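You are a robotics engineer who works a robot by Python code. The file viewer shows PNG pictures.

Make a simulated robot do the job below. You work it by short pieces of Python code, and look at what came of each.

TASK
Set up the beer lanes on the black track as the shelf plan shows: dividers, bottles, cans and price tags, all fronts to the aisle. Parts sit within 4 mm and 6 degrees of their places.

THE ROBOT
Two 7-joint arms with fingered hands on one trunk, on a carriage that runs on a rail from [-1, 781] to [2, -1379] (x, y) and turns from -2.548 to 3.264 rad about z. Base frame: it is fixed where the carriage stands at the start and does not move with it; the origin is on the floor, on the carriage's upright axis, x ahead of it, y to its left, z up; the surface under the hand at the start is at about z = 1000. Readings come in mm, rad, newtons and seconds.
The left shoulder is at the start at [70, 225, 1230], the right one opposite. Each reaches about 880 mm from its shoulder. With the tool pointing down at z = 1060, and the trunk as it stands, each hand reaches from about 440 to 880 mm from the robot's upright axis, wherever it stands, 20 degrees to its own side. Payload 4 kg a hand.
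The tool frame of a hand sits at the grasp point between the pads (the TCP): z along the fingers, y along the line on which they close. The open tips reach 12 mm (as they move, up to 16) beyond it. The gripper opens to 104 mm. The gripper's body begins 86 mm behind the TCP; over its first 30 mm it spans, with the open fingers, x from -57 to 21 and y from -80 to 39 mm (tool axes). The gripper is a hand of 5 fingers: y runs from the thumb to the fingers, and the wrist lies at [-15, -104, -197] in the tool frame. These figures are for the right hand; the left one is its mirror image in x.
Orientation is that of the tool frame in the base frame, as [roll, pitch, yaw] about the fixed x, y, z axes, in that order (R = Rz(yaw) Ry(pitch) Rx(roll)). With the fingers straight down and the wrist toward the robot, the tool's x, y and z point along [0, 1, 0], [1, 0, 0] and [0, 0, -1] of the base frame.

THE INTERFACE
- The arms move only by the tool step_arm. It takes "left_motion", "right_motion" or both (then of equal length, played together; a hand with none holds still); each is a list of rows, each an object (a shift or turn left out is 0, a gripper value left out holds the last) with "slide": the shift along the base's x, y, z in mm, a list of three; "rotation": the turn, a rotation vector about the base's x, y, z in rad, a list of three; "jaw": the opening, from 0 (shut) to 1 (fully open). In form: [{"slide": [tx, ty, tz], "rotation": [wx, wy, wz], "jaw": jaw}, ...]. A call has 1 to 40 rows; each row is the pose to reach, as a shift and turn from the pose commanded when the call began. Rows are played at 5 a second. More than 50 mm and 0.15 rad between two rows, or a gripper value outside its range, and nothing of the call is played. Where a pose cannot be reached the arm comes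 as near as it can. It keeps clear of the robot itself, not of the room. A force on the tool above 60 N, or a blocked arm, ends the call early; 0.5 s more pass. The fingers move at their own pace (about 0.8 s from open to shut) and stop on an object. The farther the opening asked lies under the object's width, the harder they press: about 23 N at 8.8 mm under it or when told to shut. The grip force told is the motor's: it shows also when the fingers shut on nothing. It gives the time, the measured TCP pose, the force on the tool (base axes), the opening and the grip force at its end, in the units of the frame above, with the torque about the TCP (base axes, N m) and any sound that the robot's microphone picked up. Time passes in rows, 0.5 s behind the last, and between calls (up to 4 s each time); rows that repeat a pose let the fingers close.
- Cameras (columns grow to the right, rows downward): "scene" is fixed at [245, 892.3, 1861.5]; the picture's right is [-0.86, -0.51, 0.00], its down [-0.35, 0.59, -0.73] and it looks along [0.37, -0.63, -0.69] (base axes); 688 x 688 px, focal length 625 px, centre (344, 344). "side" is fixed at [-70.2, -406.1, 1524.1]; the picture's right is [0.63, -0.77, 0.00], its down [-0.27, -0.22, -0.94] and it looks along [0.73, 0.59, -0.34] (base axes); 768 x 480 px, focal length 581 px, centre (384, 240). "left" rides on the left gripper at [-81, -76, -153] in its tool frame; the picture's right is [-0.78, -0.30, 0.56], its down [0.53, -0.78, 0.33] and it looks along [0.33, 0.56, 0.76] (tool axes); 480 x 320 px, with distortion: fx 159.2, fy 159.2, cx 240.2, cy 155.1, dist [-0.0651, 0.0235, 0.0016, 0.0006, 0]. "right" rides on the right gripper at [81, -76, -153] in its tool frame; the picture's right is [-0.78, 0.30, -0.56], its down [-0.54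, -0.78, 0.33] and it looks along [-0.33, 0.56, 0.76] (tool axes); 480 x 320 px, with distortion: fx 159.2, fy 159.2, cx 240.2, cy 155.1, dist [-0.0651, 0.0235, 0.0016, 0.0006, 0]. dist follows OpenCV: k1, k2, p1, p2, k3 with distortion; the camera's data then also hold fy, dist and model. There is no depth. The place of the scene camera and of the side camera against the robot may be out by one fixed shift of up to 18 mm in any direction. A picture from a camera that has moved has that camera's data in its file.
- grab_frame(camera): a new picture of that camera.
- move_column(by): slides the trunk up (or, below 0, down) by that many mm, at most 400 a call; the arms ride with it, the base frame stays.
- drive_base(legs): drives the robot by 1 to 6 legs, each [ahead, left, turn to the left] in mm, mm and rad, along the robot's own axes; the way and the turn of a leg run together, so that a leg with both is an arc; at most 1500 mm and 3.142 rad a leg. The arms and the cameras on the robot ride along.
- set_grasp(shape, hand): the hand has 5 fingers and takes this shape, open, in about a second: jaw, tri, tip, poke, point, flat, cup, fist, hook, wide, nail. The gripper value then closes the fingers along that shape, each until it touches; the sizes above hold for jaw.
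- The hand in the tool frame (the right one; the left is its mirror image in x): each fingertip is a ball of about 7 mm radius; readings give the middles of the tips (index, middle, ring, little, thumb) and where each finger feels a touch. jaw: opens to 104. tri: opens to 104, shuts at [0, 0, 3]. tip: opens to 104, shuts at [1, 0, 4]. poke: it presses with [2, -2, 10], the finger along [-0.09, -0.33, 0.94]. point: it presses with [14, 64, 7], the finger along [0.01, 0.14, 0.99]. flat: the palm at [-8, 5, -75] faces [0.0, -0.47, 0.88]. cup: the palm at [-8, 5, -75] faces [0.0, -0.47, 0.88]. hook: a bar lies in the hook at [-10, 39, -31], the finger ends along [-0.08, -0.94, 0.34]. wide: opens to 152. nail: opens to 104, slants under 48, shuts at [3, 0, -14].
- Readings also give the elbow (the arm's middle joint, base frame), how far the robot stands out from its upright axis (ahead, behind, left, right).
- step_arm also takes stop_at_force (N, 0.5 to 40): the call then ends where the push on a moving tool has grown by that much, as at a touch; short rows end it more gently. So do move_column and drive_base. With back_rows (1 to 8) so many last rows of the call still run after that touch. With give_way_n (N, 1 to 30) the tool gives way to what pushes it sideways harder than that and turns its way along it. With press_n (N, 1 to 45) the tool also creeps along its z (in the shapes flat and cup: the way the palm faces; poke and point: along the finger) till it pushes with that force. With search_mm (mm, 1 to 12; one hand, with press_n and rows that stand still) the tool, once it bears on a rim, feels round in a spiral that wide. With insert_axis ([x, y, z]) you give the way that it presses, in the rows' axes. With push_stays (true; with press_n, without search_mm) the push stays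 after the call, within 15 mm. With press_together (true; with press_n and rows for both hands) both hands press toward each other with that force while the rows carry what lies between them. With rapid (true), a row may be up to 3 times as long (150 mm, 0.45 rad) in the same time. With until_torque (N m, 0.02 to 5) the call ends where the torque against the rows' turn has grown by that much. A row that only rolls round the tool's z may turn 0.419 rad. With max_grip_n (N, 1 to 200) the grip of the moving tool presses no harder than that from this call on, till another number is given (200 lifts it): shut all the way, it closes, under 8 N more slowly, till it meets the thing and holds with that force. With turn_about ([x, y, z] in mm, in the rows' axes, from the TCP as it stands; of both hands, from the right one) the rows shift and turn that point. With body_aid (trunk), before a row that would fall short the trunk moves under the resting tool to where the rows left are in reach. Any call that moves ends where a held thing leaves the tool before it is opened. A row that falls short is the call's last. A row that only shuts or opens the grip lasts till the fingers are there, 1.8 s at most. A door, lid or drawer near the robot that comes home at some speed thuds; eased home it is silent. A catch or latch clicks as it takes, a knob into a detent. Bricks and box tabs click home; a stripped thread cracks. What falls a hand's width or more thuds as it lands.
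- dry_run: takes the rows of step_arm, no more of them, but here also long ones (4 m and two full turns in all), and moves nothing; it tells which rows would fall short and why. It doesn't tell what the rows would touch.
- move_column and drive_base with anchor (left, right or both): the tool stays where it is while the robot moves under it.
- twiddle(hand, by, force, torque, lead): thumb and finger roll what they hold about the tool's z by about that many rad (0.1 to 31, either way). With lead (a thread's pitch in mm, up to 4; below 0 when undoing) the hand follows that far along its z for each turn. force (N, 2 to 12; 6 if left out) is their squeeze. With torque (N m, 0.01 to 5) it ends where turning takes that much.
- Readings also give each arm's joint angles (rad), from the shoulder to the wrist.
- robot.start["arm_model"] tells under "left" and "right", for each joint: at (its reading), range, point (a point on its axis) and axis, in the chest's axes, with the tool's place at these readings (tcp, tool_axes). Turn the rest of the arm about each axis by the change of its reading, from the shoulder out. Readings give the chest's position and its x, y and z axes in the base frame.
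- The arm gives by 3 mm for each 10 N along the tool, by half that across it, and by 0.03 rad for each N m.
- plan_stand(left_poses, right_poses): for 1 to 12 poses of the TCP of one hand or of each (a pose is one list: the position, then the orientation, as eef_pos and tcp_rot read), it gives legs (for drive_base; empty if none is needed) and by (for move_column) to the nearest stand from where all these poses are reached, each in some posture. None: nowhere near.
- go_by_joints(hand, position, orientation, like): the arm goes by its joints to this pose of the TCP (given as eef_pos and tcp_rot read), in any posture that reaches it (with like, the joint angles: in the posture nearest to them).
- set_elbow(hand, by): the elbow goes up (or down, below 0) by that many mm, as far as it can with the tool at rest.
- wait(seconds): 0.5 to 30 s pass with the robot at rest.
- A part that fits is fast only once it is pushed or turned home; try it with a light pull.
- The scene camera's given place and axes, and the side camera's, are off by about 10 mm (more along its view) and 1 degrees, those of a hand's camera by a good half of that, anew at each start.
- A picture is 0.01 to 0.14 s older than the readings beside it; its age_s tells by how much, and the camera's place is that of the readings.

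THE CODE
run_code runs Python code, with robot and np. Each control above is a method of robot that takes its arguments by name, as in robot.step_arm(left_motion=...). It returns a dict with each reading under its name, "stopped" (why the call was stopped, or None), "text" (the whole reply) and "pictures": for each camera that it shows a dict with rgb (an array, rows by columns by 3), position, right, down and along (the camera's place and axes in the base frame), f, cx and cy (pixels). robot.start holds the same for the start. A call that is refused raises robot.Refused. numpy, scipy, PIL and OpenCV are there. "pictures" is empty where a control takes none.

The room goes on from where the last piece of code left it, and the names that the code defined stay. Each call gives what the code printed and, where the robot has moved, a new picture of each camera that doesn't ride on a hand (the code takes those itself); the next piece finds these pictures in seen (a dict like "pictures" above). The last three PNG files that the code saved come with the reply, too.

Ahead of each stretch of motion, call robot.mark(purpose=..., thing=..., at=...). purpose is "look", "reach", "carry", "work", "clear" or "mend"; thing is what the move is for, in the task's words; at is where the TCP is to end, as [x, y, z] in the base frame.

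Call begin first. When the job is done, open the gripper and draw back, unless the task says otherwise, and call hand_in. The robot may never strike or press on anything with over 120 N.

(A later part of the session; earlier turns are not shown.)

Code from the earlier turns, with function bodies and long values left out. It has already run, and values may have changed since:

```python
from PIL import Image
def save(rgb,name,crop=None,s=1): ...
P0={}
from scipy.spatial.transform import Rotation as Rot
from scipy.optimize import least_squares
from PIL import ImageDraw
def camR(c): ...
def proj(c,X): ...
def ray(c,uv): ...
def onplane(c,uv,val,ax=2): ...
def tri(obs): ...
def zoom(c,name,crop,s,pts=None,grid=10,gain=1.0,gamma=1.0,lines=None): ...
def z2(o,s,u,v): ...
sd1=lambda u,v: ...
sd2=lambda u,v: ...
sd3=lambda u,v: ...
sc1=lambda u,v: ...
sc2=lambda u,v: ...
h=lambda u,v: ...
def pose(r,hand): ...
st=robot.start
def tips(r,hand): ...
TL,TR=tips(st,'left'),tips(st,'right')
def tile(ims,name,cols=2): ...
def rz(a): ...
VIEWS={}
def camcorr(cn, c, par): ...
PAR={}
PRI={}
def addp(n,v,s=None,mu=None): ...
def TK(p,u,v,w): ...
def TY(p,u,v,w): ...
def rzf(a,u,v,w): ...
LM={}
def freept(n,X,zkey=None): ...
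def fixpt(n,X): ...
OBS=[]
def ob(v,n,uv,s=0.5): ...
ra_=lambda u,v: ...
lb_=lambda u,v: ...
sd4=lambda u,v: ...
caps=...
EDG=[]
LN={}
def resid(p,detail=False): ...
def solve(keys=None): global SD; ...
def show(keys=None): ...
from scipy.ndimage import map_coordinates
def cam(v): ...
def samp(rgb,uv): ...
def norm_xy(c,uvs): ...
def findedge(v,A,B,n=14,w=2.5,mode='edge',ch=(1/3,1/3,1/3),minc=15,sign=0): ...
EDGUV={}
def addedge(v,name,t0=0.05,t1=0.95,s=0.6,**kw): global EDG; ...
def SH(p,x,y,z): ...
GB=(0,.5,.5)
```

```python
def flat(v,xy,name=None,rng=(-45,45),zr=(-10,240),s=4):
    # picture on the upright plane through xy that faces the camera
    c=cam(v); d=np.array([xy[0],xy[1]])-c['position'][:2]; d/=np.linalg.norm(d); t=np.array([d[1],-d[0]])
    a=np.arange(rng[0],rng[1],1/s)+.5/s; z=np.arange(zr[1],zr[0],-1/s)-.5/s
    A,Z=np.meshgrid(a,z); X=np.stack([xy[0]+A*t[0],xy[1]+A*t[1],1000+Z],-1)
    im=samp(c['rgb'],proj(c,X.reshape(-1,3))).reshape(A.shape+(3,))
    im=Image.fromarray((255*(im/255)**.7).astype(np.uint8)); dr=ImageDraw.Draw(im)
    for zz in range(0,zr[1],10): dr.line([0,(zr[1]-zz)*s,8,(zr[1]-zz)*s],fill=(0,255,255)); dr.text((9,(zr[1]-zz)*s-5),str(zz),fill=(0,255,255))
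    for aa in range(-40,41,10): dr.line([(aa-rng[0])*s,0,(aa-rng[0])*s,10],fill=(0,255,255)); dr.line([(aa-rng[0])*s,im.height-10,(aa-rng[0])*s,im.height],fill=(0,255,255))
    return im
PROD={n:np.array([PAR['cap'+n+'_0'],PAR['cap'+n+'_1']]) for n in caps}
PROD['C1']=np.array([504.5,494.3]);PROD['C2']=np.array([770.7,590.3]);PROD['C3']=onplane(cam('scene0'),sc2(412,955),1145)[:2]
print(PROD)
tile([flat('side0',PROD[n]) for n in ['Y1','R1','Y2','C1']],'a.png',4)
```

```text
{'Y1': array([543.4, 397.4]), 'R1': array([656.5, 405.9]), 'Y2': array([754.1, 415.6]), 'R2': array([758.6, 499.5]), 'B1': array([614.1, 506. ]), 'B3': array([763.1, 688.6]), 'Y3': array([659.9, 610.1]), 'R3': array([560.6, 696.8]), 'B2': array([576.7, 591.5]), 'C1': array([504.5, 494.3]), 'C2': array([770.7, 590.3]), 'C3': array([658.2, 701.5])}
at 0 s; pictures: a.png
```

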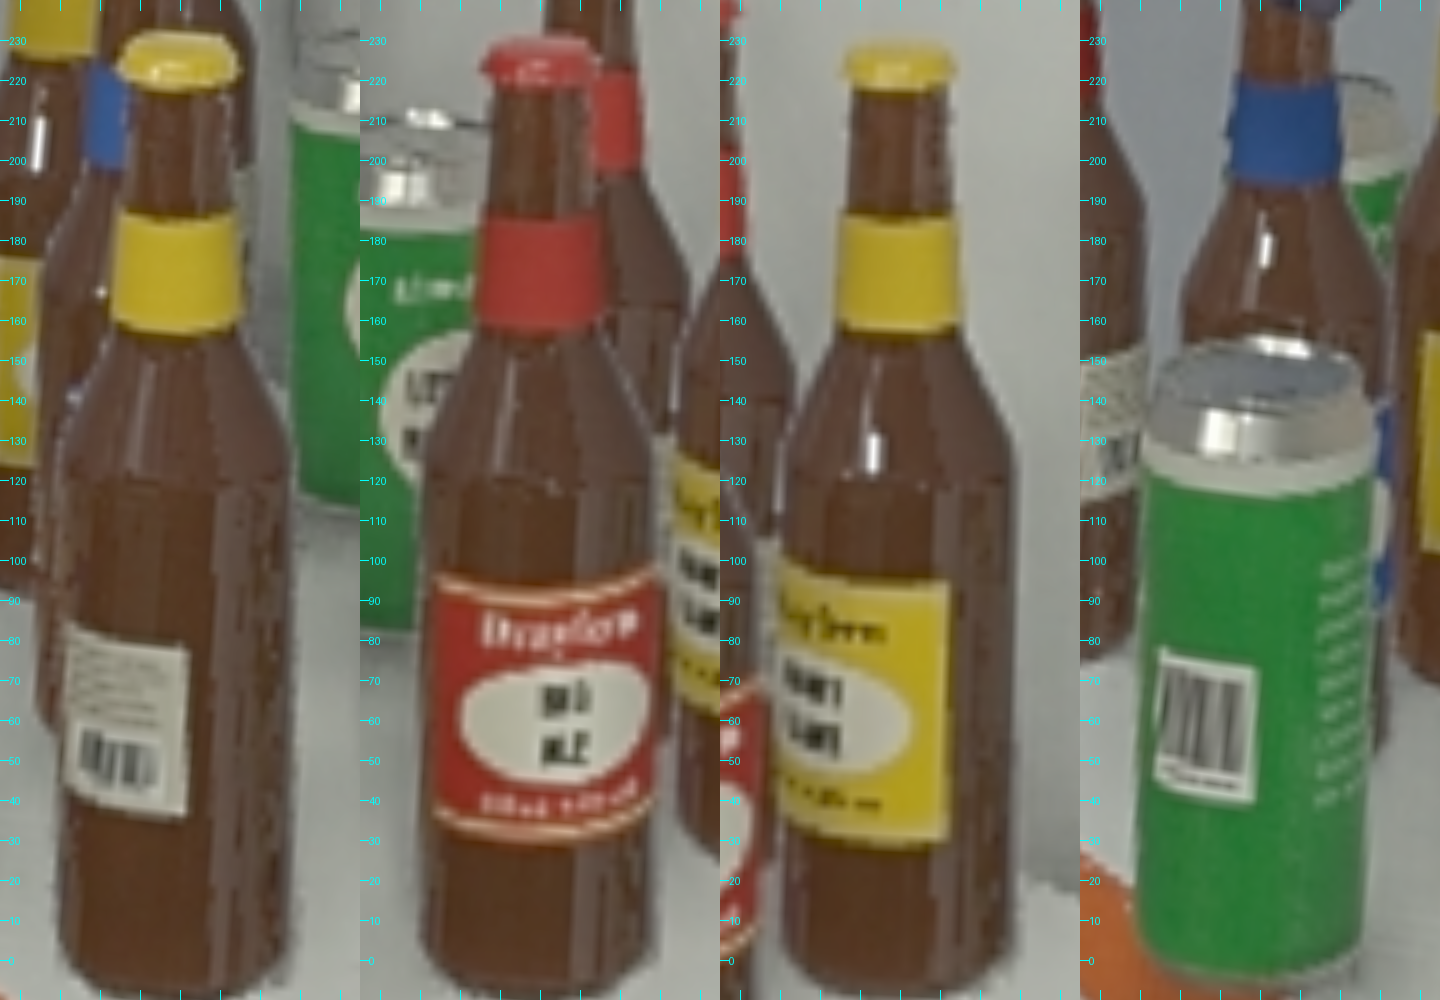

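```python
def rprof(n,z):
    if n[0]=='C': return np.interp(z,[0,5,134,144,145],[26,29,29,26,26],right=0)
    return np.interp(z,[0,4,130,160,220,220.1,227],[28,30,30,16,12,14.5,14.5],right=0)
def unwrap(v,n,xy=None,zr=(20,115),s=2,z0=1000,occ=True,axis=None,amin=0.12):
    c=cam(v); xy=PROD[n] if xy is None else xy
    r=29 if n[0]=='C' else 30
    a=np.radians(np.arange(0,360,1/s)+.5/s); z=np.arange(zr[1],zr[0],-1/(s*1.0))
    A,Z=np.meshgrid(a,z); N=np.stack([np.cos(A),np.sin(A),0*A],-1)
    Lc=N*r+np.stack([0*A,0*A,Z],-1)
    if axis is not None: Lc=Lc@axis.T; N=N@axis.T
    X=Lc+np.array([xy[0],xy[1],z0])
    V=c['position']-X; Vn=V/np.linalg.norm(V,axis=-1,keepdims=True)
    vis=(Vn*N).sum(-1)>amin
    if occ:
        for m,q in PROD.items():
            if m==n: continue
            d2=(V[...,:2]**2).sum(-1); t0=((q-X[...,:2])*V[...,:2]).sum(-1)/d2
            for dt in np.linspace(-30,30,9):
                t=t0+dt/np.sqrt(d2); Pp=X+V*t[...,None]
                vis&=~((t>0)&(t<1)&(np.linalg.norm(Pp[...,:2]-q,axis=-1)<rprof(m,Pp[...,2]-1000)))
    uv=proj(c,X.reshape(-1,3)); im=samp(c['rgb'],uv).reshape(A.shape+(3,))
    return im,vis
def strip(im,vis,label,s=2,marks=()):
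    a=(255*(im/255)**.7*np.where(vis,1,0.15)[...,None]).astype(np.uint8)
    I=Image.fromarray(a); d=ImageDraw.Draw(I)
    for k in range(0,360,10):
        d.line([k*s,0,k*s,8 if k%30==0 else 4],fill=(0,255,255))
        if k%30==0: d.text((k*s+2,8),str(k),fill=(0,255,255))
    for m in marks: d.line([(m%360)*s,0,(m%360)*s,I.height],fill=(255,0,255))
    d.text((4,I.height-12),label,fill=(255,255,0)); return I
ims=[]
for n in ['R1','R2','R3','Y1','Y2','Y3']:
    for v in ['side0','scene0']: ims.append(strip(*unwrap(v,n),n+' '+v))
tile(ims,'a.png')
ims=[]
for n in ['B1','B2','B3','C1','C2','C3']:
    for v in ['side0','scene0']: ims.append(strip(*unwrap(v,n),n+' '+v))
tile(ims,'b.png')
tile([strip(*unwrap('left0',n),n) for n in ['R1','R2','Y1','Y2','B1','B2','C1','C2']],'c.png')
```

```text
at 0 s; pictures: a.png, b.png, c.png
```

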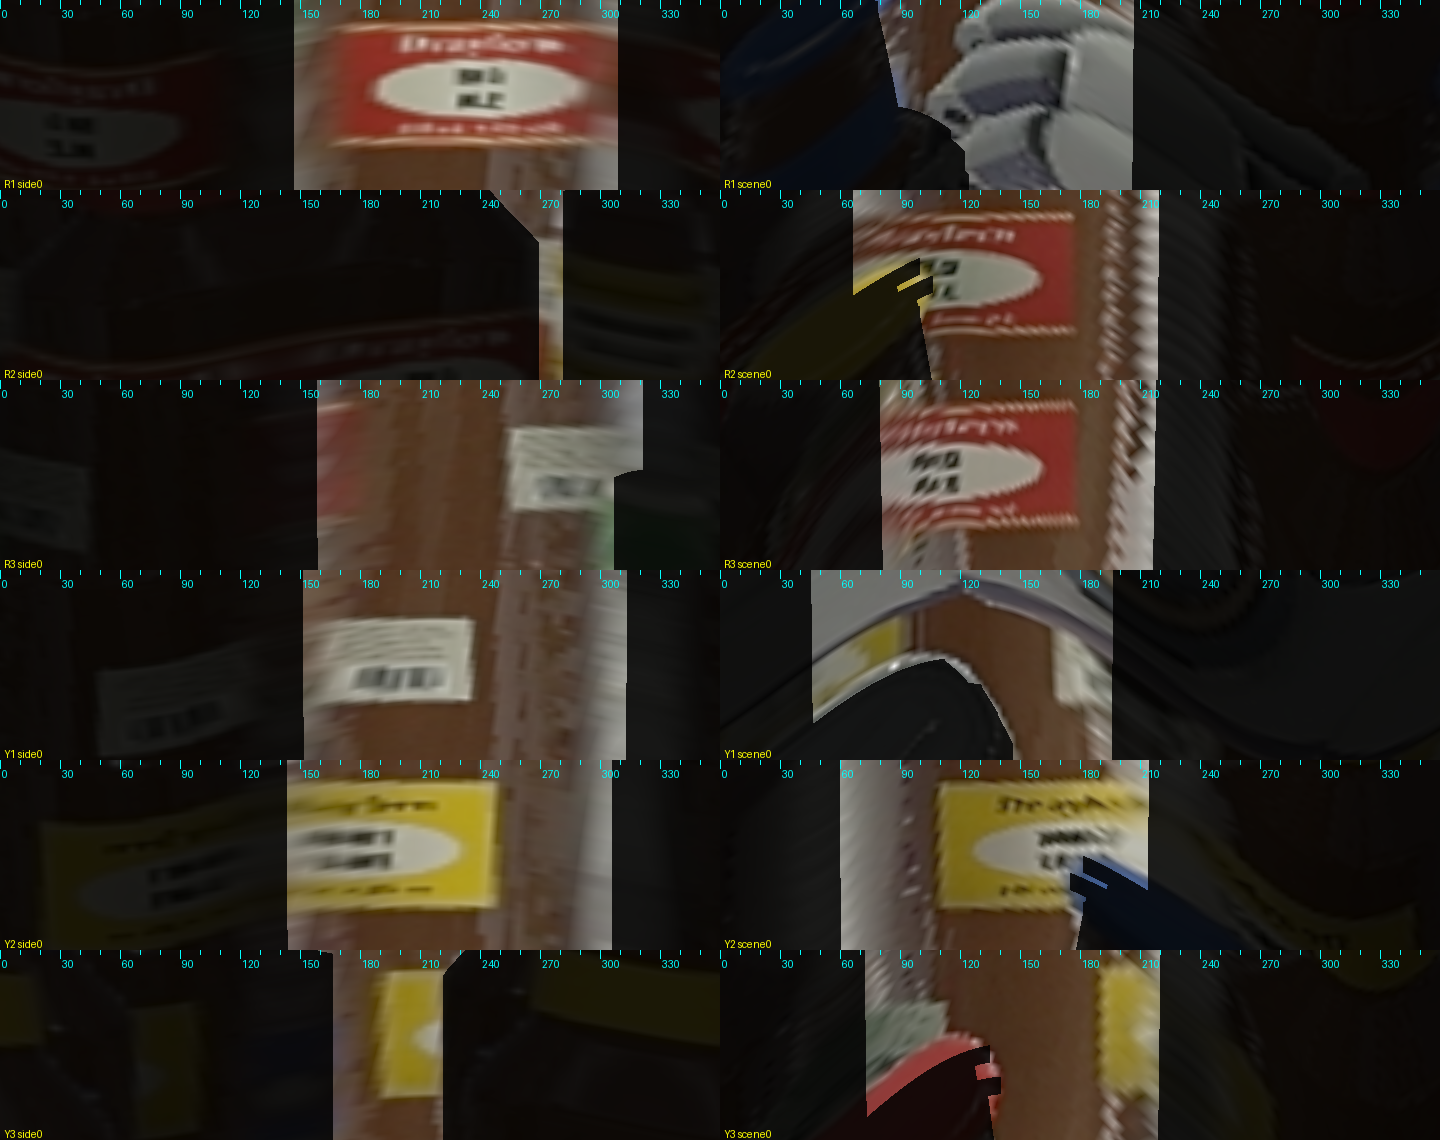

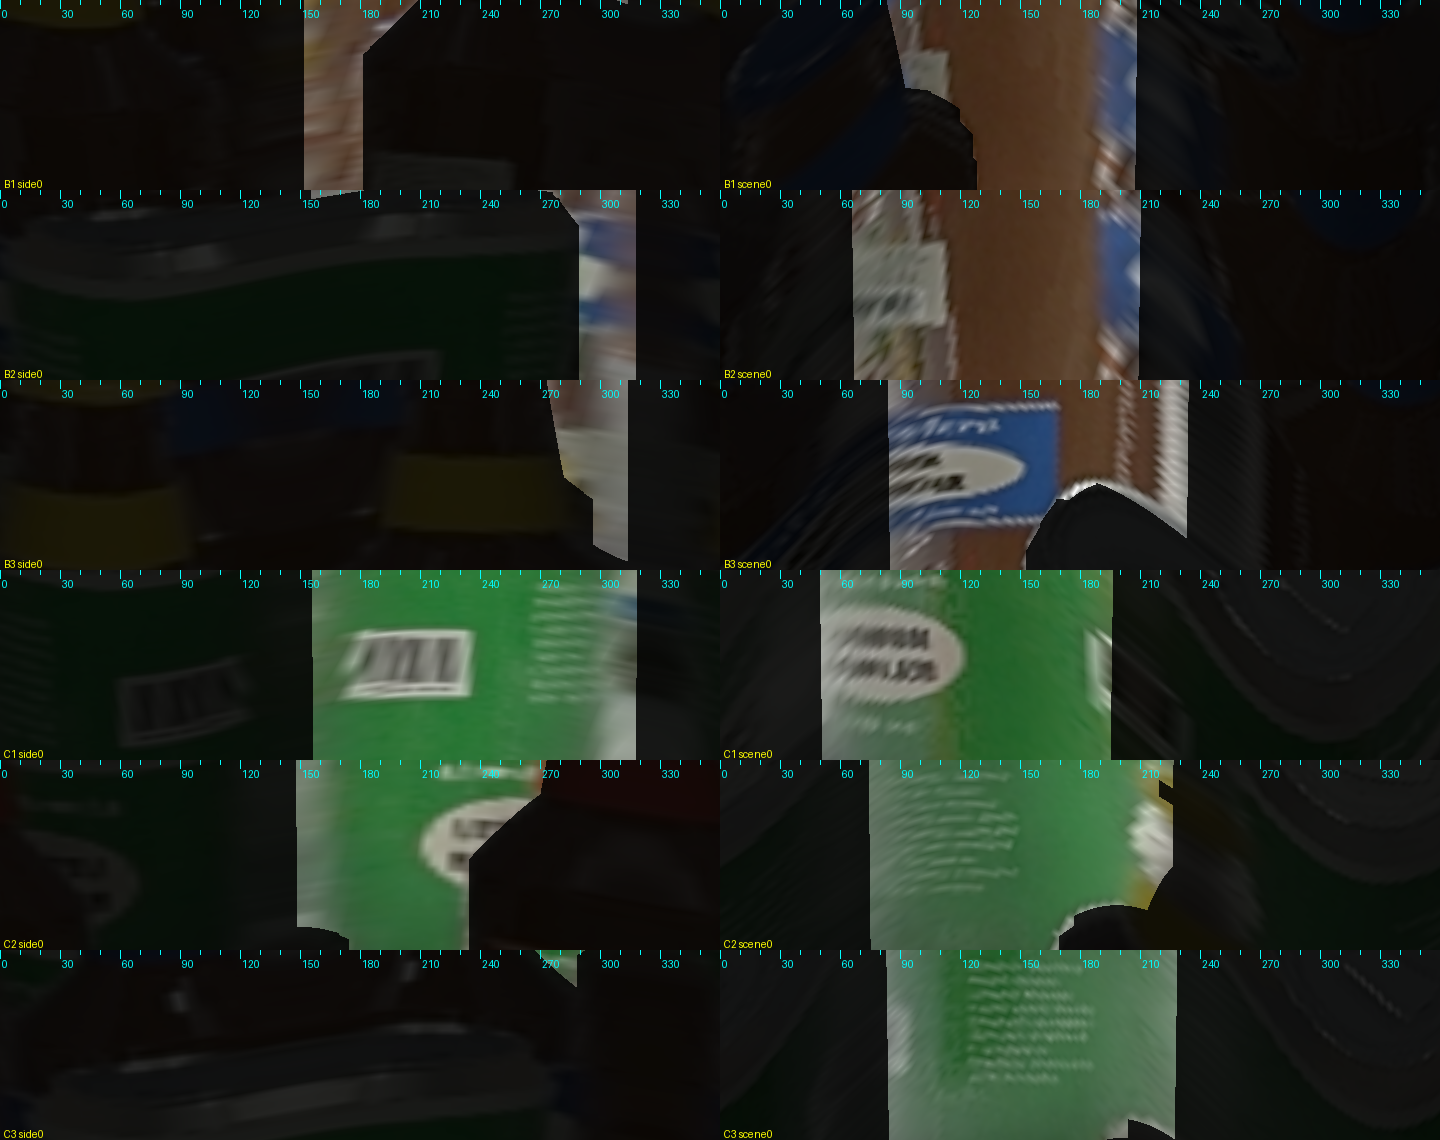

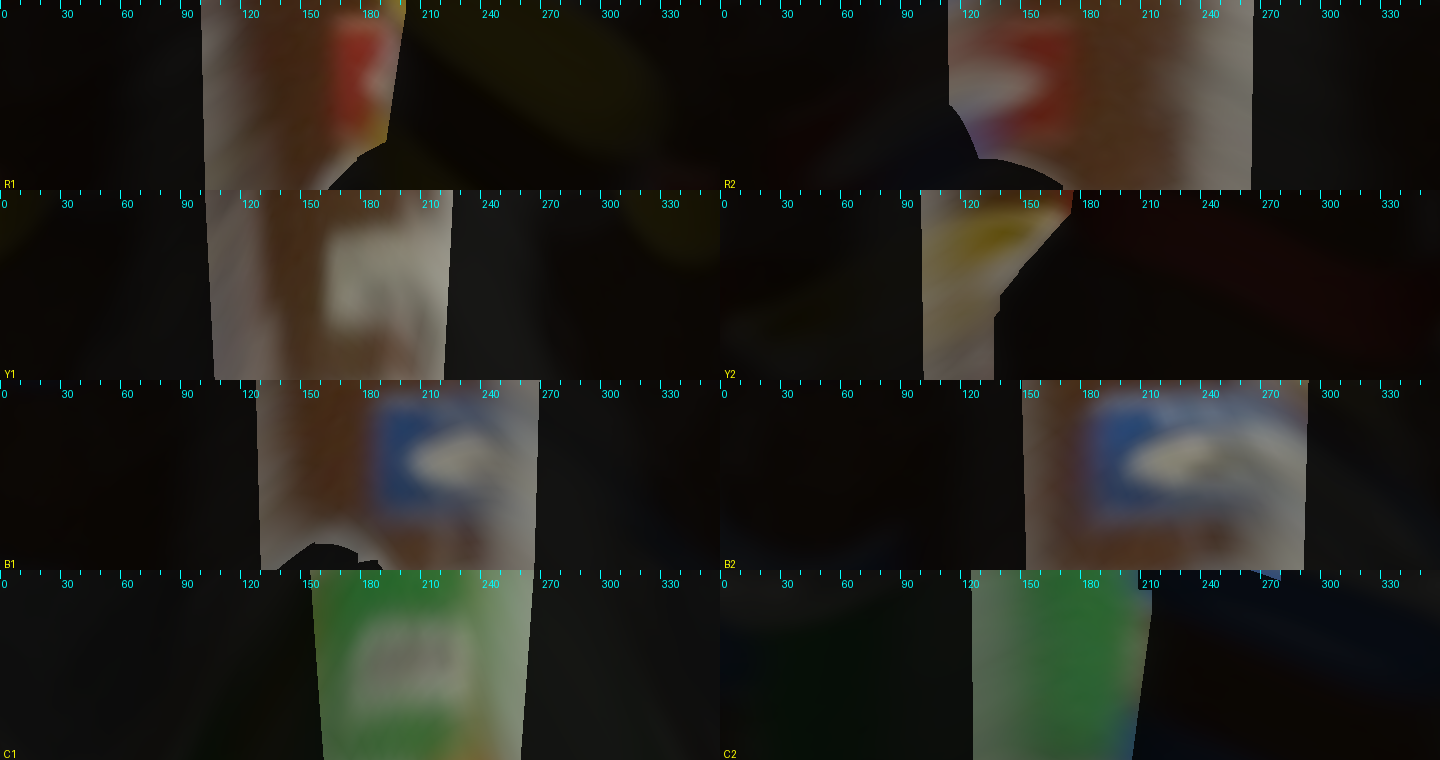

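```python
AM=robot.start['arm_model']
def axrot(a,t):
    a=a/np.linalg.norm(a);K=np.array([[0,-a[2],a[1]],[a[2],0,-a[0]],[-a[1],a[0],0]]);return np.eye(3)+np.sin(t)*K+(1-np.cos(t))*K@K
ARM={hd:dict(at=np.array(m['at']),rng=np.array(m['range']),pt=np.array(m['point']),ax=np.array(m['axis']),tcp=np.array(m['tcp']),R=np.array(m['tool_axes']).T) for hd,m in AM.items()}
def fk(hd,q,stand):
    m=ARM[hd]; R=rz(stand[1]); t=np.array([0,stand[0],stand[2]]); pts=[];axs=[]
    for i in range(7):
        pts.append(R@m['pt'][i]+t); axs.append(R@m['ax'][i])
        Ri=axrot(m['ax'][i],q[i]-m['at'][i]); t=t+R@(m['pt'][i]-Ri@m['pt'][i]); R=R@Ri
    return R@m['tcp']+t,R@m['R'],np.array(pts),np.array(axs)
def ik(hd,p,Rt,stand,q0,it=60,center=0.05):
    m=ARM[hd];q=np.array(q0,float);mid=m['rng'].mean(1);half=(m['rng'][:,1]-m['rng'][:,0])/2
    for k in range(it):
        pp,RR,pts,axs=fk(hd,q,stand)
        e=np.r_[(p-pp)/300,Rot.from_matrix(Rt@RR.T).as_rotvec()]
        if np.linalg.norm(e)<1e-3 and k>3: break
        J=np.r_[np.cross(axs,pp-pts).T/300,axs.T]
        Jp=J.T@np.linalg.inv(J@J.T+1e-3*np.eye(6))
        dq=Jp@e+(np.eye(7)-Jp@J)@(-center*((q-mid)/half)**5*4)
        dq*=min(1,0.3/np.abs(dq).max())
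        q=np.clip(q+dq,m['rng'][:,0]+.02,m['rng'][:,1]-.02)
    return q,np.linalg.norm(e[:3])*300,np.linalg.norm(e[3:]),pts
RN=np.array([[0,1,0],[1,0,0],[0,0,-1.]]).T
def ori(psi,tilt=0,lean=0):
    # psi: yaw from the nominal (deg); tilt: about the closing axis (tool y); lean: about tool x
    return rz(np.radians(psi))@RN@Rot.from_euler('y',tilt,degrees=True).as_matrix()@Rot.from_euler('x',lean,degrees=True).as_matrix()
def follow(hd,poses,stand,q0,verbose=True):
    q=np.array(q0); p,R,_,_=fk(hd,q,stand); out=[]
    for p1,R1 in poses:
        p1=np.array(p1,float); rv=Rot.from_matrix(R1@R.T).as_rotvec(); n=int(max(np.linalg.norm(p1-p)/50,np.linalg.norm(rv)/.2))+1
        for k in range(1,n+1):
            q,ep,er,pts=ik(hd,p+(p1-p)*k/n,Rot.from_rotvec(rv*k/n).as_matrix()@R,stand,q,it=25)
        p,R=p1,R1; out.append((q.copy(),ep,er,pts))
        if verbose: print(p1,'err %.0f %.2f'%(ep,er),np.array2string(q,precision=2),'elbow',pts[3].round(),'wrist',pts[5].round())
    return out
print(ori(90,20))
for stand in [(200,0,1230),(130,0.5,1230),(130,0.5,1380)]:
  for tilt in [0,-20]:
    print(stand,tilt)
    Rr=ori(90,tilt)
    follow('right',[((697,-52,1160),Rr),((697,-52,1055),Rr),((697,-180,1055),Rr),((637,305,1130),Rr),((637,305,1055),Rr),((637,23,1055),Rr),((530,-150,1035),ori(0)),((520,270,1035),ori(0))],stand,ARM['right']['at'])
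```

```text
[[-0.9  0.  -0.3]
 [ 0.   1.   0. ]
 [ 0.3  0.  -0.9]]
(200, 0, 1230) 0
[ 697.  -52. 1160.] err 77 1.63 [ 1.77  0.19 -0.99  0.05 -1.52  1.8  -2.98] elbow [ 397.  -95. 1293.] wrist [ 706. -138. 1368.]
[ 697.  -52. 1055.] err 62 1.75 [ 1.59  0.22 -0.97  0.05 -1.52  1.69 -2.98] elbow [ 401. -105. 1233.] wrist [ 717. -155. 1255.]
[ 697. -180. 1055.] err 129 1.83 [ 1.67  0.31 -0.98  0.05 -1.55  1.74 -2.98] elbow [ 392. -134. 1256.] wrist [ 698. -224. 1290.]
[ 637.  305. 1130.] err 42 1.11 [ 1.62 -0.18 -1.04  0.45 -1.5   1.46 -2.98] elbow [ 401.   52. 1257.] wrist [ 671.  207. 1333.]
[ 637.  305. 1055.] err 43 1.11 [ 1.48 -0.13 -1.09  0.56 -1.52  1.36 -2.98] elbow [ 404.   37. 1210.] wrist [ 671.  208. 1258.]
[ 637.   23. 1055.] err 50 1.31 [ 1.35  0.42 -0.89  0.89 -1.51  1.63 -2.98] elbow [ 381. -151. 1173.] wrist [ 681.  -74. 1258.]
[ 530. -150. 1035.] err 0 0.00 [ 1.42  1.34 -1.4   2.03 -2.02  1.12 -2.36] elbow [ 165. -352. 1219.] wrist [ 426. -165. 1232.]
[ 520.  270. 1035.] err 0 0.00 [ 1.74  0.16 -1.74  1.79 -2.09  1.45 -1.45] elbow [ 404.  -61. 1284.] wrist [ 416.  255. 1232.]
(200, 0, 1230) -20
[ 697.  -52. 1160.] err 65 1.69 [ 1.63  0.41 -0.9   0.54 -1.53  1.58 -2.98] elbow [ 387. -147. 1260.] wrist [ 688. -154. 1369.]
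[ 697.  -52. 1055.] err 66 1.72 [ 1.41  0.47 -0.88  0.68 -1.54  1.45 -2.98] elbow [ 378. -165. 1194.] wrist [ 691. -155. 1264.]
[ 697. -180. 1055.] err 74 2.08 [ 1.56  0.48 -0.86  0.18 -1.53  1.57 -2.98] elbow [ 373. -181. 1226.] wrist [ 674. -287. 1259.]
[ 637.  305. 1130.] err 33 0.85 [ 1.61  0.11 -1.3   1.13 -1.56  1.12 -2.98] elbow [ 410.  -44. 1247.] wrist [ 592.  207. 1329.]
[ 637.  305. 1055.] err 33 0.85 [ 1.53  0.14 -1.42  1.18 -1.57  0.97 -2.98] elbow [ 409.  -54. 1218.] wrist [ 592.  207. 1254.]
[ 637.   23. 1055.] err 49 1.27 [ 1.27  0.65 -0.95  1.35 -1.53  1.31 -2.98] elbow [ 341. -219. 1157.] wrist [ 607.  -74. 1260.]
[ 530. -150. 1035.] err 0 0.00 [ 1.6   1.35 -1.59  2.03 -2.01  1.09 -2.34] elbow [ 165. -352. 1232.] wrist [ 426. -165. 1232.]
[ 520.  270. 1035.] err 0 0.00 [ 1.76  0.16 -1.76  1.79 -2.07  1.44 -1.44] elbow [ 404.  -60. 1289.] wrist [ 416.  255. 1232.]
(130, 0.5, 1230) 0
[ 697.  -52. 1160.] err 46 1.19 [ 1.33  1.06 -0.61  1.04 -1.47  1.86 -2.98] elbow [ 463. -204. 1204.] wrist [ 735. -149. 1363.]
[ 697.  -52. 1055.] err 50 1.28 [ 0.99  1.06 -0.45  1.11 -1.49  1.71 -2.98] elbow [ 446. -216. 1150.] wrist [ 740. -149. 1258.]
[ 697. -180. 1055.] err 66 1.71 [ 1.24  1.1  -0.6   0.6  -1.56  1.84 -2.98] elbow [ 453. -219. 1192.] wrist [ 761. -282. 1254.]
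[ 637.  305. 1130.] err 22 0.58 [ 1.46  0.61 -1.05  1.29 -1.53  1.39 -2.98] elbow [ 509.  -53. 1207.] wrist [ 656.  204. 1330.]
[ 637.  305. 1055.] err 24 0.62 [ 1.35  0.64 -1.12  1.33 -1.55  1.25 -2.98] elbow [ 504.  -66. 1177.] wrist [ 657.  205. 1255.]
[ 637.   23. 1055.] err 37 0.96 [ 0.75  1.07 -0.29  1.55 -1.49  1.62 -2.98] elbow [ 424. -232. 1119.] wrist [ 666.  -74. 1258.]
[ 530. -150. 1035.] err 0 0.00 [-0.75  0.94  1.1   2.36 -2.15  1.54 -2.5 ] elbow [ 201. -342. 1088.] wrist [ 426. -165. 1232.]
[ 520.  270. 1035.] err 40 0.13 [-1.03  2.55  0.95  2.05 -1.9   1.33 -1.05] elbow [ 478.  -67. 1370.] wrist [ 445.  223. 1239.]
(130, 0.5, 1230) -20
[ 697.  -52. 1160.] err 48 1.23 [ 1.17  1.28 -0.6   1.42 -1.4   1.5  -2.98] elbow [ 416. -268. 1204.] wrist [ 666. -148. 1365.]
[ 697.  -52. 1055.] err 51 1.31 [ 0.61  1.18 -0.15  1.48 -1.53  1.41 -2.98] elbow [ 399. -266. 1134.] wrist [ 669. -149. 1261.]
[ 697. -180. 1055.] err 64 1.65 [ 0.55  1.22  0.07  1.15 -1.53  1.61 -2.98] elbow [ 391. -277. 1141.] wrist [ 687. -281. 1264.]
[ 637.  305. 1130.] err 17 0.45 [ 1.76  0.76 -1.56  1.61 -1.6   1.   -2.98] elbow [ 499. -103. 1278.] wrist [ 585.  203. 1323.]
[ 637.  305. 1055.] err 15 0.39 [ 1.77  0.76 -1.81  1.65 -1.64  0.77 -2.98] elbow [ 499. -105. 1278.] wrist [ 584.  202. 1247.]
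[ 637.   23. 1055.] err 40 1.03 [ 1.21  1.47 -1.1   1.84 -1.36  0.99 -2.98] elbow [ 377. -304. 1220.] wrist [ 598.  -74. 1257.]
[ 530. -150. 1035.] err 0 0.00 [ 0.73  2.22 -1.08  2.36 -2.06  0.69 -1.97] elbow [ 199. -339. 1378.] wrist [ 426. -165. 1232.]
[ 520.  270. 1035.] err 0 0.00 [ 1.61  0.61 -1.61  2.04 -2.16  1.76 -1.26] elbow [ 509.  -52. 1241.] wrist [ 416.  255. 1232.]
(130, 0.5, 1380) 0
[ 697.  -52. 1160.] err 52 1.34 [ 0.88  1.04 -0.4   1.09 -1.52  1.65 -2.98] elbow [ 440. -215. 1280.] wrist [ 743. -149. 1363.]
[ 697.  -52. 1055.] err 59 1.53 [ 0.77  0.96 -0.43  0.93 -1.54  1.5  -2.98] elbow [ 436. -199. 1247.] wrist [ 752. -151. 1257.]
[ 697. -180. 1055.] err 76 2.10 [ 1.14  0.93 -0.59  0.16 -1.59  1.62 -2.98] elbow [ 472. -173. 1307.] wrist [ 762. -295. 1245.]
[ 637.  305. 1130.] err 26 0.68 [ 1.25  0.65 -1.18  1.32 -1.56  1.12 -2.98] elbow [ 498.  -71. 1298.] wrist [ 658.  205. 1331.]
[ 637.  305. 1055.] err 30 0.77 [ 1.16  0.62 -1.23  1.24 -1.56  0.99 -2.98] elbow [ 490.  -66. 1271.] wrist [ 660.  206. 1256.]
[ 637.   23. 1055.] err 46 1.18 [ 0.52  1.03 -0.39  1.44 -1.52  1.33 -2.98] elbow [ 400. -236. 1232.] wrist [ 675.  -73. 1258.]
[ 530. -150. 1035.] err 0 0.00 [-0.85  0.82  0.69  2.24 -2.52  1.12 -2.45] elbow [ 154. -335. 1221.] wrist [ 426. -165. 1232.]
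[ 520.  270. 1035.] err 0 0.00 [ 1.2   0.59 -1.6   1.94 -2.56  1.66 -1.26] elbow [ 492.  -54. 1274.] wrist [ 416.  255. 1232.]
(130, 0.5, 1380) -20
[ 697.  -52. 1160.] err 54 1.41 [ 0.77  1.36 -0.64  1.46 -1.29  1.11 -2.98] elbow [ 389. -290. 1333.] wrist [ 674. -149. 1367.]
[ 697.  -52. 1055.] err 59 1.52 [ 0.37  1.08 -0.17  1.37 -1.56  1.16 -2.98] elbow [ 380. -259. 1235.] wrist [ 680. -151. 1264.]
[ 697. -180. 1055.] err 74 1.91 [ 0.4   1.08  0.05  0.98 -1.55  1.4  -2.98] elbow [ 384. -259. 1241.] wrist [ 702. -288. 1263.]
[ 637.  305. 1130.] err 11 0.28 [ 1.83  0.69 -2.12  1.64 -1.69  0.49 -2.98] elbow [ 501.  -85. 1439.] wrist [ 584.  202. 1321.]
[ 637.  305. 1055.] err 0 0.00 [ 1.88  0.49 -2.51  1.57 -1.97  0.14 -2.79] elbow [ 501.  -24. 1459.] wrist [ 583.  201. 1245.]
[ 637.   23. 1055.] err 189 1.12 [ 2.23  1.47 -2.55  1.57 -2.84 -0.69 -1.62] elbow [ 368. -310. 1391.] wrist [ 638. -171. 1287.]
[ 530. -150. 1035.] err 0 0.00 [ 0.85  1.89 -1.58  2.24 -2.76  0.69 -1.54] elbow [ 269. -354. 1438.] wrist [ 426. -165. 1232.]
[ 520.  270. 1035.] err 0 0.00 [ 1.3   0.58 -1.72  1.94 -2.5   1.61 -1.19] elbow [ 500.  -47. 1299.] wrist [ 416.  255. 1232.]
at 0 s; pictures: none, as the robot has not moved
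```

```python
def row(p0,R0_,p,R,jaw=None):
    d={'slide':[float(x) for x in np.asarray(p)-p0],'rotation':[float(x) for x in Rot.from_matrix(R@R0_.T).as_rotvec()]}
    if jaw is not None: d['jaw']=float(jaw)
    return d
p0,R0_=pose(st,'right')
r=robot.dry_run(right_motion=[row(p0,R0_,(650,-52,1160),ori(90,-20)),row(p0,R0_,(697,-52,1055),ori(90,-20))]); print(r['text'])
qf=ARM['right']['at'].copy(); qf[4]+=np.pi; qf[5]*=-1; qf[6]+=np.pi
for stand in [(200,0,1230),(130,0.4,1380)]:
    tilt=-20
    print('right flipped',stand,tilt);Rr=ori(90,tilt)
    follow('right',[((697,-52,1160),Rr),((697,-52,1055),Rr),((697,-180,1055),Rr),((637,305,1130),Rr),((637,305,1055),Rr),((637,23,1055),Rr),((530,-150,1035),ori(0)),((520,270,1035),ori(0))],stand,qf)
for stand in [(-200,0,1330),(-80,-0.6,1330),(0,-0.9,1330)]:
  for tilt in [0,-20]:
    print('left',stand,tilt);Rr=ori(90,tilt)
    follow('left',[((500,300,1300),ori(30)),((697,-52,1160),Rr),((697,-52,1055),Rr),((697,-180,1055),Rr),((637,305,1130),Rr),((637,305,1055),Rr),((637,23,1055),Rr),((530,-150,1035),ori(0)),((520,270,1035),ori(0))],stand,ARM['left']['at'])
```

```text
1.11  1.33 -1.09  1.53  1.9  -1.   -1.24] elbow [ 364. -314. 1344.] wrist [ 644. -156. 1351.]
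[ 697.  -52. 1055.] err 0 0.00 [ 0.88  1.26 -1.08  1.45  1.92 -0.82 -1.39] elbow [ 367. -305. 1311.] wrist [ 644. -156. 1246.]
[ 697. -180. 1055.] err 0 0.00 [ 0.68  1.38 -0.9   1.24  2.19 -0.97 -1.78] elbow [ 337. -331. 1325.] wrist [ 644. -284. 1246.]
[ 637.  305. 1130.] err 0 0.00 [ 1.13  0.55 -1.08  1.54  1.1  -1.07 -0.42] elbow [ 468.  -92. 1260.] wrist [ 584.  201. 1321.]
[ 637.  305. 1055.] err 0 0.00 [ 1.02  0.53 -1.12  1.47  1.03 -0.93 -0.46] elbow [ 454.  -92. 1229.] wrist [ 584.  201. 1246.]
[ 637.   23. 1055.] err 0 0.00 [ 0.73  1.24 -0.95  1.75  1.58 -0.75 -0.98] elbow [ 360. -306. 1295.] wrist [ 584.  -81. 1246.]
[ 530. -150. 1035.] err 0 0.00 [ 0.47  1.77 -1.15  2.21  0.44 -0.74  1.58] elbow [ 270. -366. 1427.] wrist [ 426. -165. 1232.]
[ 520.  270. 1035.] err 0 0.00 [ 0.91  0.42 -1.25  1.85  0.34 -1.77  1.56] elbow [ 434.  -62. 1189.] wrist [ 416.  255. 1232.]
left (-200, 0, 1330) 0
[ 500.  300. 1300.] err 0 0.00 [ 1.27  1.37 -0.7   1.81  1.13 -1.72  0.77] elbow [ 152.  356. 1321.] wrist [ 402.  261. 1497.]
[ 697.  -52. 1160.] err 0 0.00 [ 1.68  0.02 -1.79  0.64  1.26 -1.89  2.1 ] elbow [ 409.   11. 1364.] wrist [ 682. -156. 1357.]
[ 697.  -52. 1055.] err 0 0.00 [ 1.51 -0.01 -1.79  0.59  1.19 -1.76  2.16] elbow [ 409.    3. 1305.] wrist [ 682. -156. 1252.]
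[ 697. -180. 1055.] err 48 0.05 [ 1.45 -0.25 -1.58  0.37  0.97 -1.84  2.18] elbow [ 376. -120. 1293.] wrist [ 671. -241. 1258.]
[ 637.  305. 1130.] err 0 0.00 [ 1.66  0.85 -1.75  1.13  1.05 -1.67  1.83] elbow [ 309.  267. 1348.] wrist [ 622.  201. 1327.]
[ 637.  305. 1055.] err 0 0.00 [ 1.51  0.83 -1.72  1.09  1.   -1.57  1.89] elbow [ 313.  263. 1312.] wrist [ 622.  201. 1252.]
[ 637.   23. 1055.] err 0 0.00 [ 1.53  0.38 -1.75  1.2   1.17 -1.85  2.37] elbow [ 392.  134. 1314.] wrist [ 622.  -81. 1252.]
[ 530. -150. 1035.] err 0 0.00 [ 1.49  0.51 -1.79  1.96  0.75 -1.35  1.62] elbow [ 375.  174. 1302.] wrist [ 426. -135. 1232.]
[ 520.  270. 1035.] err 0 0.00 [ 1.23  1.49 -1.5   1.79  1.19 -0.71  0.48] elbow [ 116.  362. 1315.] wrist [ 416.  285. 1232.]
left (-200, 0, 1330) -20
[ 500.  300. 1300.] err 0 0.00 [ 1.27  1.37 -0.7   1.81  1.13 -1.72  0.77] elbow [ 152.  356. 1321.] wrist [ 402.  261. 1497.]
[ 697.  -52. 1160.] err 0 0.00 [ 1.61  0.24 -1.6   1.15  0.95 -1.88  2.5 ] elbow [ 405.   86. 1341.] wrist [ 615. -156. 1340.]
[ 697.  -52. 1055.] err 0 0.00 [ 1.44  0.22 -1.66  1.11  0.87 -1.75  2.58] elbow [ 403.   79. 1286.] wrist [ 615. -156. 1235.]
[ 697. -180. 1055.] err 0 0.00 [ 1.41 -0.17 -1.59  0.69  0.81 -1.77  2.54] elbow [ 397.  -53. 1276.] wrist [ 615. -284. 1235.]
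[ 637.  305. 1130.] err 0 0.00 [ 1.48  1.05 -1.49  1.47  0.8  -1.56  2.11] elbow [ 254.  311. 1314.] wrist [ 555.  201. 1310.]
[ 637.  305. 1055.] err 0 0.00 [ 1.32  1.03 -1.48  1.43  0.73 -1.45  2.19] elbow [ 256.  306. 1283.] wrist [ 555.  201. 1235.]
[ 637.   23. 1055.] err 0 0.00 [ 1.28  0.52 -1.43  1.52  0.68 -1.92  2.57] elbow [ 364.  175. 1246.] wrist [ 555.  -81. 1235.]
[ 530. -150. 1035.] err 0 0.00 [ 1.38  0.52 -1.66  1.96  0.7  -1.42  1.54] elbow [ 368.  178. 1270.] wrist [ 426. -135. 1232.]
[ 520.  270. 1035.] err 0 0.00 [ 1.18  1.49 -1.45  1.79  1.19 -0.72  0.47] elbow [ 115.  362. 1314.] wrist [ 416.  285. 1232.]
left (-80, -0.6, 1330) 0
[ 500.  300. 1300.] err 0 0.00 [ 1.32  2.42 -0.91  2.2   1.48 -1.48  0.98] elbow [ 126.  393. 1404.] wrist [ 402.  261. 1497.]
[ 697.  -52. 1160.] err 4 0.01 [-0.98  2.55  0.56  1.32  1.89 -1.68  2.56] elbow [ 492.   76. 1476.] wrist [ 684. -152. 1357.]
[ 697.  -52. 1055.] err 22 0.06 [-1.13  2.55  0.53  1.3   1.87 -1.51  2.64] elbow [ 508.   66. 1436.] wrist [ 690. -142. 1274.]
[ 697. -180. 1055.] err 143 0.34 [-1.13  2.55  0.69  1.05  1.95 -1.61  2.66] elbow [ 508.   64. 1439.] wrist [ 737. -144. 1354.]
[ 637.  305. 1130.] err 0 0.00 [ 0.06  2.06 -0.58  1.74  1.47 -1.4   2.25] elbow [ 364.  313. 1481.] wrist [ 622.  201. 1327.]
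[ 637.  305. 1055.] err 0 0.00 [-0.05  1.91 -0.56  1.71  1.34 -1.36  2.35] elbow [ 386.  321. 1433.] wrist [ 622.  201. 1252.]
[ 637.   23. 1055.] err 0 0.00 [-0.97  2.4   0.38  1.69  1.76 -1.43  2.79] elbow [ 494.  128. 1459.] wrist [ 622.  -81. 1252.]
[ 530. -150. 1035.] err 0 0.00 [-1.09  2.46  0.63  2.22  0.89 -1.23  2.31] elbow [ 505.   94. 1442.] wrist [ 426. -135. 1232.]
[ 520.  270. 1035.] err 0 0.00 [ 0.55  2.26 -1.55  2.21  0.05 -0.3   2.03] elbow [ 254.  353. 1501.] wrist [ 416.  285. 1232.]
left (-80, -0.6, 1330) -20
[ 500.  300. 1300.] err 0 0.00 [ 1.32  2.42 -0.91  2.2   1.48 -1.48  0.98] elbow [ 126.  393. 1404.] wrist [ 402.  261. 1497.]
[ 697.  -52. 1160.] err 0 0.00 [ 1.85  0.87 -1.94  1.62  1.27 -1.96  2.93] elbow [ 511.  143. 1388.] wrist [ 616. -156. 1340.]
[ 697.  -52. 1055.] err 0 0.00 [ 1.51  0.87 -1.77  1.58  1.08 -1.89  2.98] elbow [ 517.  139. 1312.] wrist [ 616. -156. 1235.]
[ 697. -180. 1055.] err 0 0.00 [ 1.47  0.51 -1.69  1.22  1.09 -1.94  2.97] elbow [ 520.   15. 1297.] wrist [ 616. -284. 1235.]
[ 637.  305. 1130.] err 0 0.00 [ 1.38  1.9  -1.49  1.98  0.89 -1.65  2.39] elbow [ 297.  387. 1349.] wrist [ 555.  201. 1310.]
[ 637.  305. 1055.] err 0 0.00 [ 1.26  1.84 -1.63  1.94  0.82 -1.48  2.56] elbow [ 316.  380. 1351.] wrist [ 555.  201. 1235.]
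[ 637.   23. 1055.] err 8 0.05 [ 1.27  1.14 -1.49  1.93  0.95 -1.99  2.98] elbow [ 481.  227. 1283.] wrist [ 555.  -81. 1235.]
[ 530. -150. 1035.] err 0 0.00 [ 1.36  0.96 -1.67  2.22  0.69 -1.64  1.91] elbow [ 505.  171. 1283.] wrist [ 426. -135. 1232.]
[ 520.  270. 1035.] err 0 0.00 [ 0.89  2.27 -1.69  2.21  0.58 -0.37  1.37] elbow [ 208.  381. 1457.] wrist [ 416.  285. 1232.]
left (0, -0.9, 1330) 0
[ 500.  300. 1300.] err 14 0.04 [ 1.67  2.55 -0.89  2.31  1.41 -1.86  0.98] elbow [ 210.  425. 1314.] wrist [ 408.  253. 1498.]
[ 697.  -52. 1160.] err 0 0.00 [-0.77  2.39  0.26  1.44  1.98 -1.64  2.65] elbow [ 517.   80. 1497.] wrist [ 682. -156. 1357.]
[ 697.  -52. 1055.] err 0 0.00 [-1.01  2.39  0.28  1.42  1.95 -1.45  2.73] elbow [ 537.   52. 1449.] wrist [ 682. -156. 1252.]
[ 697. -180. 1055.] err 65 0.15 [-1.13  2.55  0.51  1.04  2.06 -1.6   2.69] elbow [ 529.  -11. 1436.] wrist [ 709. -249. 1319.]
[ 637.  305. 1130.] err 0 0.00 [ 0.3   2.29 -1.09  1.89  1.6  -1.22  2.36] elbow [ 395.  293. 1534.] wrist [ 622.  201. 1327.]
[ 637.  305. 1055.] err 0 0.00 [ 0.29  2.12 -1.17  1.86  1.46 -1.17  2.5 ] elbow [ 430.  301. 1489.] wrist [ 622.  201. 1252.]
[ 637.   23. 1055.] err 12 0.06 [ 1.27  1.36 -1.45  1.8   1.31 -1.99  2.89] elbow [ 531.  222. 1305.] wrist [ 622.  -81. 1253.]
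[ 530. -150. 1035.] err 0 0.00 [ 1.39  1.15 -1.72  2.26  0.74 -1.69  2.07] elbow [ 552.  152. 1298.] wrist [ 426. -135. 1232.]
[ 520.  270. 1035.] err 0 0.00 [ 0.86  2.51 -1.94  2.33  0.07 -0.38  1.94] elbow [ 260.  379. 1497.] wrist [ 416.  285. 1232.]
left (0, -0.9, 1330) -20
[ 500.  300. 1300.] err 14 0.04 [ 1.67  2.55 -0.89  2.31  1.41 -1.86  0.98] elbow [ 210.  425. 1314.] wrist [ 408.  253. 1498.]
[ 697.  -52. 1160.] err 3 0.09 [-0.68  2.39  0.23  1.71  1.73 -1.53  2.98] elbow [ 507.   92. 1513.] wrist [ 615. -156. 1340.]
[ 697.  -52. 1055.] err 8 0.22 [-0.96  2.38  0.28  1.67  1.64 -1.38  2.98] elbow [ 534.   61. 1458.] wrist [ 615. -156. 1236.]
[ 697. -180. 1055.] err 32 0.09 [-1.13  2.55  0.49  1.32  1.81 -1.47  2.98] elbow [ 529.  -10. 1436.] wrist [ 643. -254. 1262.]
[ 637.  305. 1130.] err 0 0.00 [ 0.77  2.29 -1.33  2.13  1.12 -1.31  2.72] elbow [ 341.  363. 1485.] wrist [ 556.  201. 1310.]
[ 637.  305. 1055.] err 0 0.00 [ 0.93  2.14 -1.59  2.09  0.93 -1.31  2.83] elbow [ 369.  374. 1430.] wrist [ 556.  201. 1235.]
[ 637.   23. 1055.] err 19 0.19 [ 0.96  1.38 -1.19  2.02  1.03 -1.99  2.98] elbow [ 523.  234. 1288.] wrist [ 554.  -81. 1236.]
[ 530. -150. 1035.] err 0 0.00 [ 1.25  1.15 -1.57  2.26  0.71 -1.73  2.03] elbow [ 549.  157. 1281.] wrist [ 426. -135. 1232.]
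[ 520.  270. 1035.] err 0 0.00 [ 0.86  2.51 -1.94  2.33  0.07 -0.38  1.94] elbow [ 261.  379. 1497.] wrist [ 416.  285. 1232.]
at 0 s; pictures: scene, side
```

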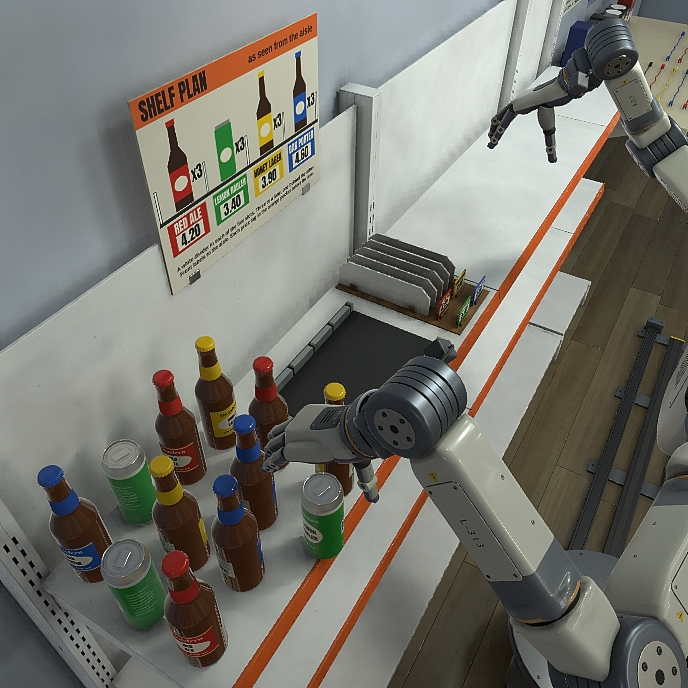

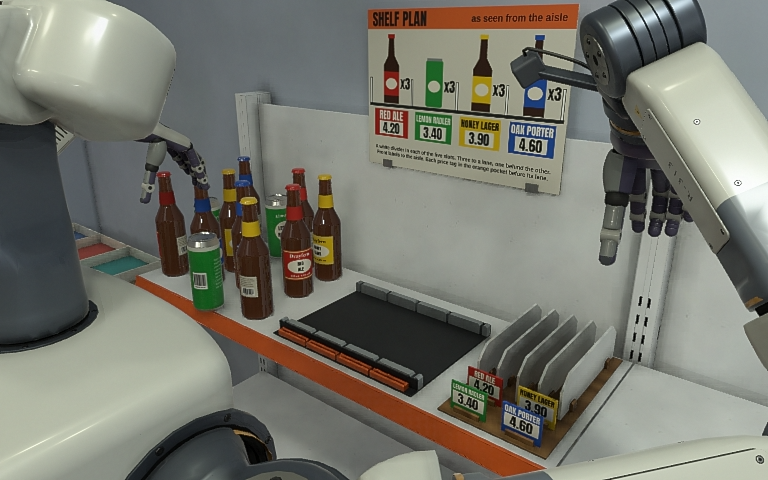

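```python
def brief(out): return ' '.join('%.0f/%.0f'%(o[1],np.degrees(min(np.min(o[0]-ARM['left']['rng'][:,0]),np.min(ARM['left']['rng'][:,1]-o[0])))) for o in out)
for stand in [(200,0,1380),(150,0,1380),(130,0.25,1380),(130,0.4,1380),(130,0.4,1445),(80,0.5,1380)]:
  for tilt in [0,-12]:
    Rr=ori(90,tilt)
    out=follow('right',[((690,-52,1160),Rr),((697,-52,1055),Rr),((697,-180,1055),Rr),((637,305,1130),Rr),((637,305,1055),Rr),((637,23,1055),Rr),((530,-150,1035),ori(0)),((520,270,1035),ori(0))],stand,qf,False)
    print(stand,tilt,brief(out),[round(o[0][3],1) for o in out])
stand=(130,0.4,1380)
q1=follow('right',[((640,-52,1200),ori(90,0))],stand,qf)[0][0]
for t in np.linspace(0,1,9):
    q=ARM['right']['at']*(1-t)+q1*t; p,R,pts,_=fk('right',q,stand); print(p.round(),(p+R@[81,-76,-153]).round(),pts[5].round())
```

```text
(200, 0, 1380) 0 0/23 6/1 40/18 0/20 0/19 0/36 0/34 0/22 [np.float64(0.5), np.float64(0.1), np.float64(0.4), np.float64(0.8), np.float64(0.7), np.float64(1.0), np.float64(1.9), np.float64(1.7)]
(200, 0, 1380) -12 0/35 0/41 6/12 0/27 0/26 0/47 0/34 0/21 [np.float64(0.9), np.float64(0.8), np.float64(0.3), np.float64(1.1), np.float64(1.0), np.float64(1.3), np.float64(1.9), np.float64(1.7)]
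(150, 0, 1380) 0 0/26 0/14 28/1 0/11 0/7 0/38 0/30 0/22 [np.float64(0.6), np.float64(0.3), np.float64(0.1), np.float64(0.6), np.float64(0.4), np.float64(1.0), np.float64(2.0), np.float64(1.5)]
(150, 0, 1380) -12 0/39 0/44 0/27 0/20 0/18 0/50 0/30 0/22 [np.float64(1.0), np.float64(0.8), np.float64(0.5), np.float64(0.9), np.float64(0.8), np.float64(1.3), np.float64(2.0), np.float64(1.5)]
(130, 0.25, 1380) 0 0/31 0/38 0/28 0/36 0/34 0/44 0/21 0/16 [np.float64(1.1), np.float64(0.9), np.float64(0.6), np.float64(1.0), np.float64(0.9), np.float64(1.3), np.float64(2.2), np.float64(1.7)]
(130, 0.25, 1380) -12 0/44 0/51 0/41 0/40 0/38 0/56 0/21 0/16 [np.float64(1.3), np.float64(1.2), np.float64(1.0), np.float64(1.2), np.float64(1.2), np.float64(1.5), np.float64(2.2), np.float64(1.7)]
(130, 0.4, 1380) 0 0/34 0/42 0/31 0/46 0/48 0/48 0/17 0/14 [np.float64(1.2), np.float64(1.1), np.float64(0.8), np.float64(1.2), np.float64(1.2), np.float64(1.5), np.float64(2.2), np.float64(1.8)]
(130, 0.4, 1380) -12 0/48 0/54 0/45 0/51 0/52 0/49 0/17 0/13 [np.float64(1.4), np.float64(1.3), np.float64(1.1), np.float64(1.4), np.float64(1.4), np.float64(1.7), np.float64(2.2), np.float64(1.8)]
(130, 0.4, 1445) 0 0/41 0/45 0/33 0/48 0/45 0/51 0/24 0/19 [np.float64(1.2), np.float64(1.0), np.float64(0.7), np.float64(1.2), np.float64(1.0), np.float64(1.4), np.float64(2.1), np.float64(1.7)]
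(130, 0.4, 1445) -12 0/53 0/53 0/46 0/51 0/49 0/55 0/24 0/19 [np.float64(1.4), np.float64(1.2), np.float64(1.0), np.float64(1.4), np.float64(1.3), np.float64(1.6), np.float64(2.1), np.float64(1.7)]
(80, 0.5, 1380) 0 0/40 0/48 0/40 0/47 0/50 0/53 0/12 0/13 [np.float64(1.3), np.float64(1.2), np.float64(1.0), np.float64(1.2), np.float64(1.2), np.float64(1.6), np.float64(2.3), np.float64(1.8)]
(80, 0.5, 1380) -12 0/53 0/52 0/36 0/53 0/53 0/45 0/12 0/13 [np.float64(1.5), np.float64(1.4), np.float64(1.3), np.float64(1.4), np.float64(1.3), np.float64(1.7), np.float64(2.3), np.float64(1.8)]
[ 640.  -52. 1200.] err 0 0.00 [ 1.19  1.29 -1.03  1.48  2.   -1.39 -1.03] elbow [ 375. -305. 1348.] wrist [ 655. -156. 1397.]
[ 579.  101. 1455.] [ 478.  146. 1608.] [ 489.   47. 1652.]
[ 522.  182. 1460.] [ 487.  133. 1639.] [ 525.   31. 1625.]
[ 485.  218. 1539.] [ 540.   92. 1669.] [ 557.   13. 1595.]
[ 536.  196. 1641.] [ 629.   32. 1654.] [ 585.   -8. 1563.]
[ 668.  128. 1673.] [ 708.  -27. 1574.] [ 608.  -33. 1530.]
[ 802.   46. 1587.] [ 729.  -69. 1456.] [ 627.  -60. 1495.]
[ 848.  -16. 1418.] [ 684.  -91. 1361.] [ 641.  -90. 1461.]
[ 778.  -44. 1262.] [ 611. -104. 1328.] [ 651. -122. 1429.]
[ 640.  -52. 1200.] [ 559. -128. 1353.] [ 655. -156. 1397.]
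at 0 s; pictures: none, as the robot has not moved
```

```python
LAST={}
def rep(r,hd=None):
    LAST.update(r)
    s='t=%.1f stopped=%s'%(r['time'],r['stopped'])
    for k in ([hd] if hd else ['left','right']):
        p,R=pose(r,k); e=Rot.from_matrix(R@RN.T).as_euler('zxy',degrees=True)
        s+='\n %s p=%s yaw/rx/ry=%s F=%s T=%s w=%.1f g=%.1f q=%s'%(k,p,e,r[k+'_contact_force'],r[k+'_ft_torque'],r[k+'_width'],r[k+'_gripper_force'],np.array2string(np.array(r[k+'_joint angles']),precision=2))
    ex=[k for k in r if k not in st and k not in('pictures',)]
    for k in ex: s+='\n %s: %s'%(k,r[k])
    print(s)
robot.mark(purpose='reach',thing='dividers',at=[690,-52,1170])
r=robot.move_column(by=205); rep(r)
r=robot.drive_base(legs=[[0,130,0],[0,0,0.4]]); rep(r)
print(r['robot x, y, heading'],r['chest position'],r['chest axes'],r['pictures'].keys())
```

```text
t=3.2 stopped=None
 left p=[ 476.8  518.9 1439.8] yaw/rx/ry=[-0.  -0.1  0. ] F=[0.8, 0.5, 0.1] T=[0.0, -0.01, -0.01] w=103.5 g=0.1 q=[ 1.24  1.44 -0.55  1.64  1.46 -1.63  0.14]
 right p=[ 521.4 -253.1 1509.1] yaw/rx/ry=[-0.  -0.1 -0. ] F=[-0.3, 0.0, -0.4] T=[0.01, 0.03, 0.06] w=103.3 g=0.0 q=[ 1.72  0.84 -0.87  1.79 -1.84  1.94 -2.35]
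t=6.4 stopped=None
 left p=[ 240.2  792.4 1438.6] yaw/rx/ry=[22.6 -0.   0. ] F=[0.6, 0.6, 0.6] T=[0.03, 0.0, -0.01] w=103.7 g=0.0 q=[ 1.24  1.44 -0.55  1.64  1.46 -1.63  0.14]
 right p=[ 579.4   97.3 1510.2] yaw/rx/ry=[22.8 -0.1  0.1] F=[-0.2, 0.6, 0.2] T=[0.0, 0.02, -0.02] w=103.3 g=0.0 q=[ 1.72  0.83 -0.87  1.79 -1.84  1.94 -2.35]
[0.4, 125.2, 0.392] [-1.4, 129.0, 1433.4] [[0.923, 0.3849, -0.0002], [-0.3849, 0.923, -0.0005], [0.0, 0.0005, 1.0]] dict_keys([])
at 6 s; pictures: scene, side
```

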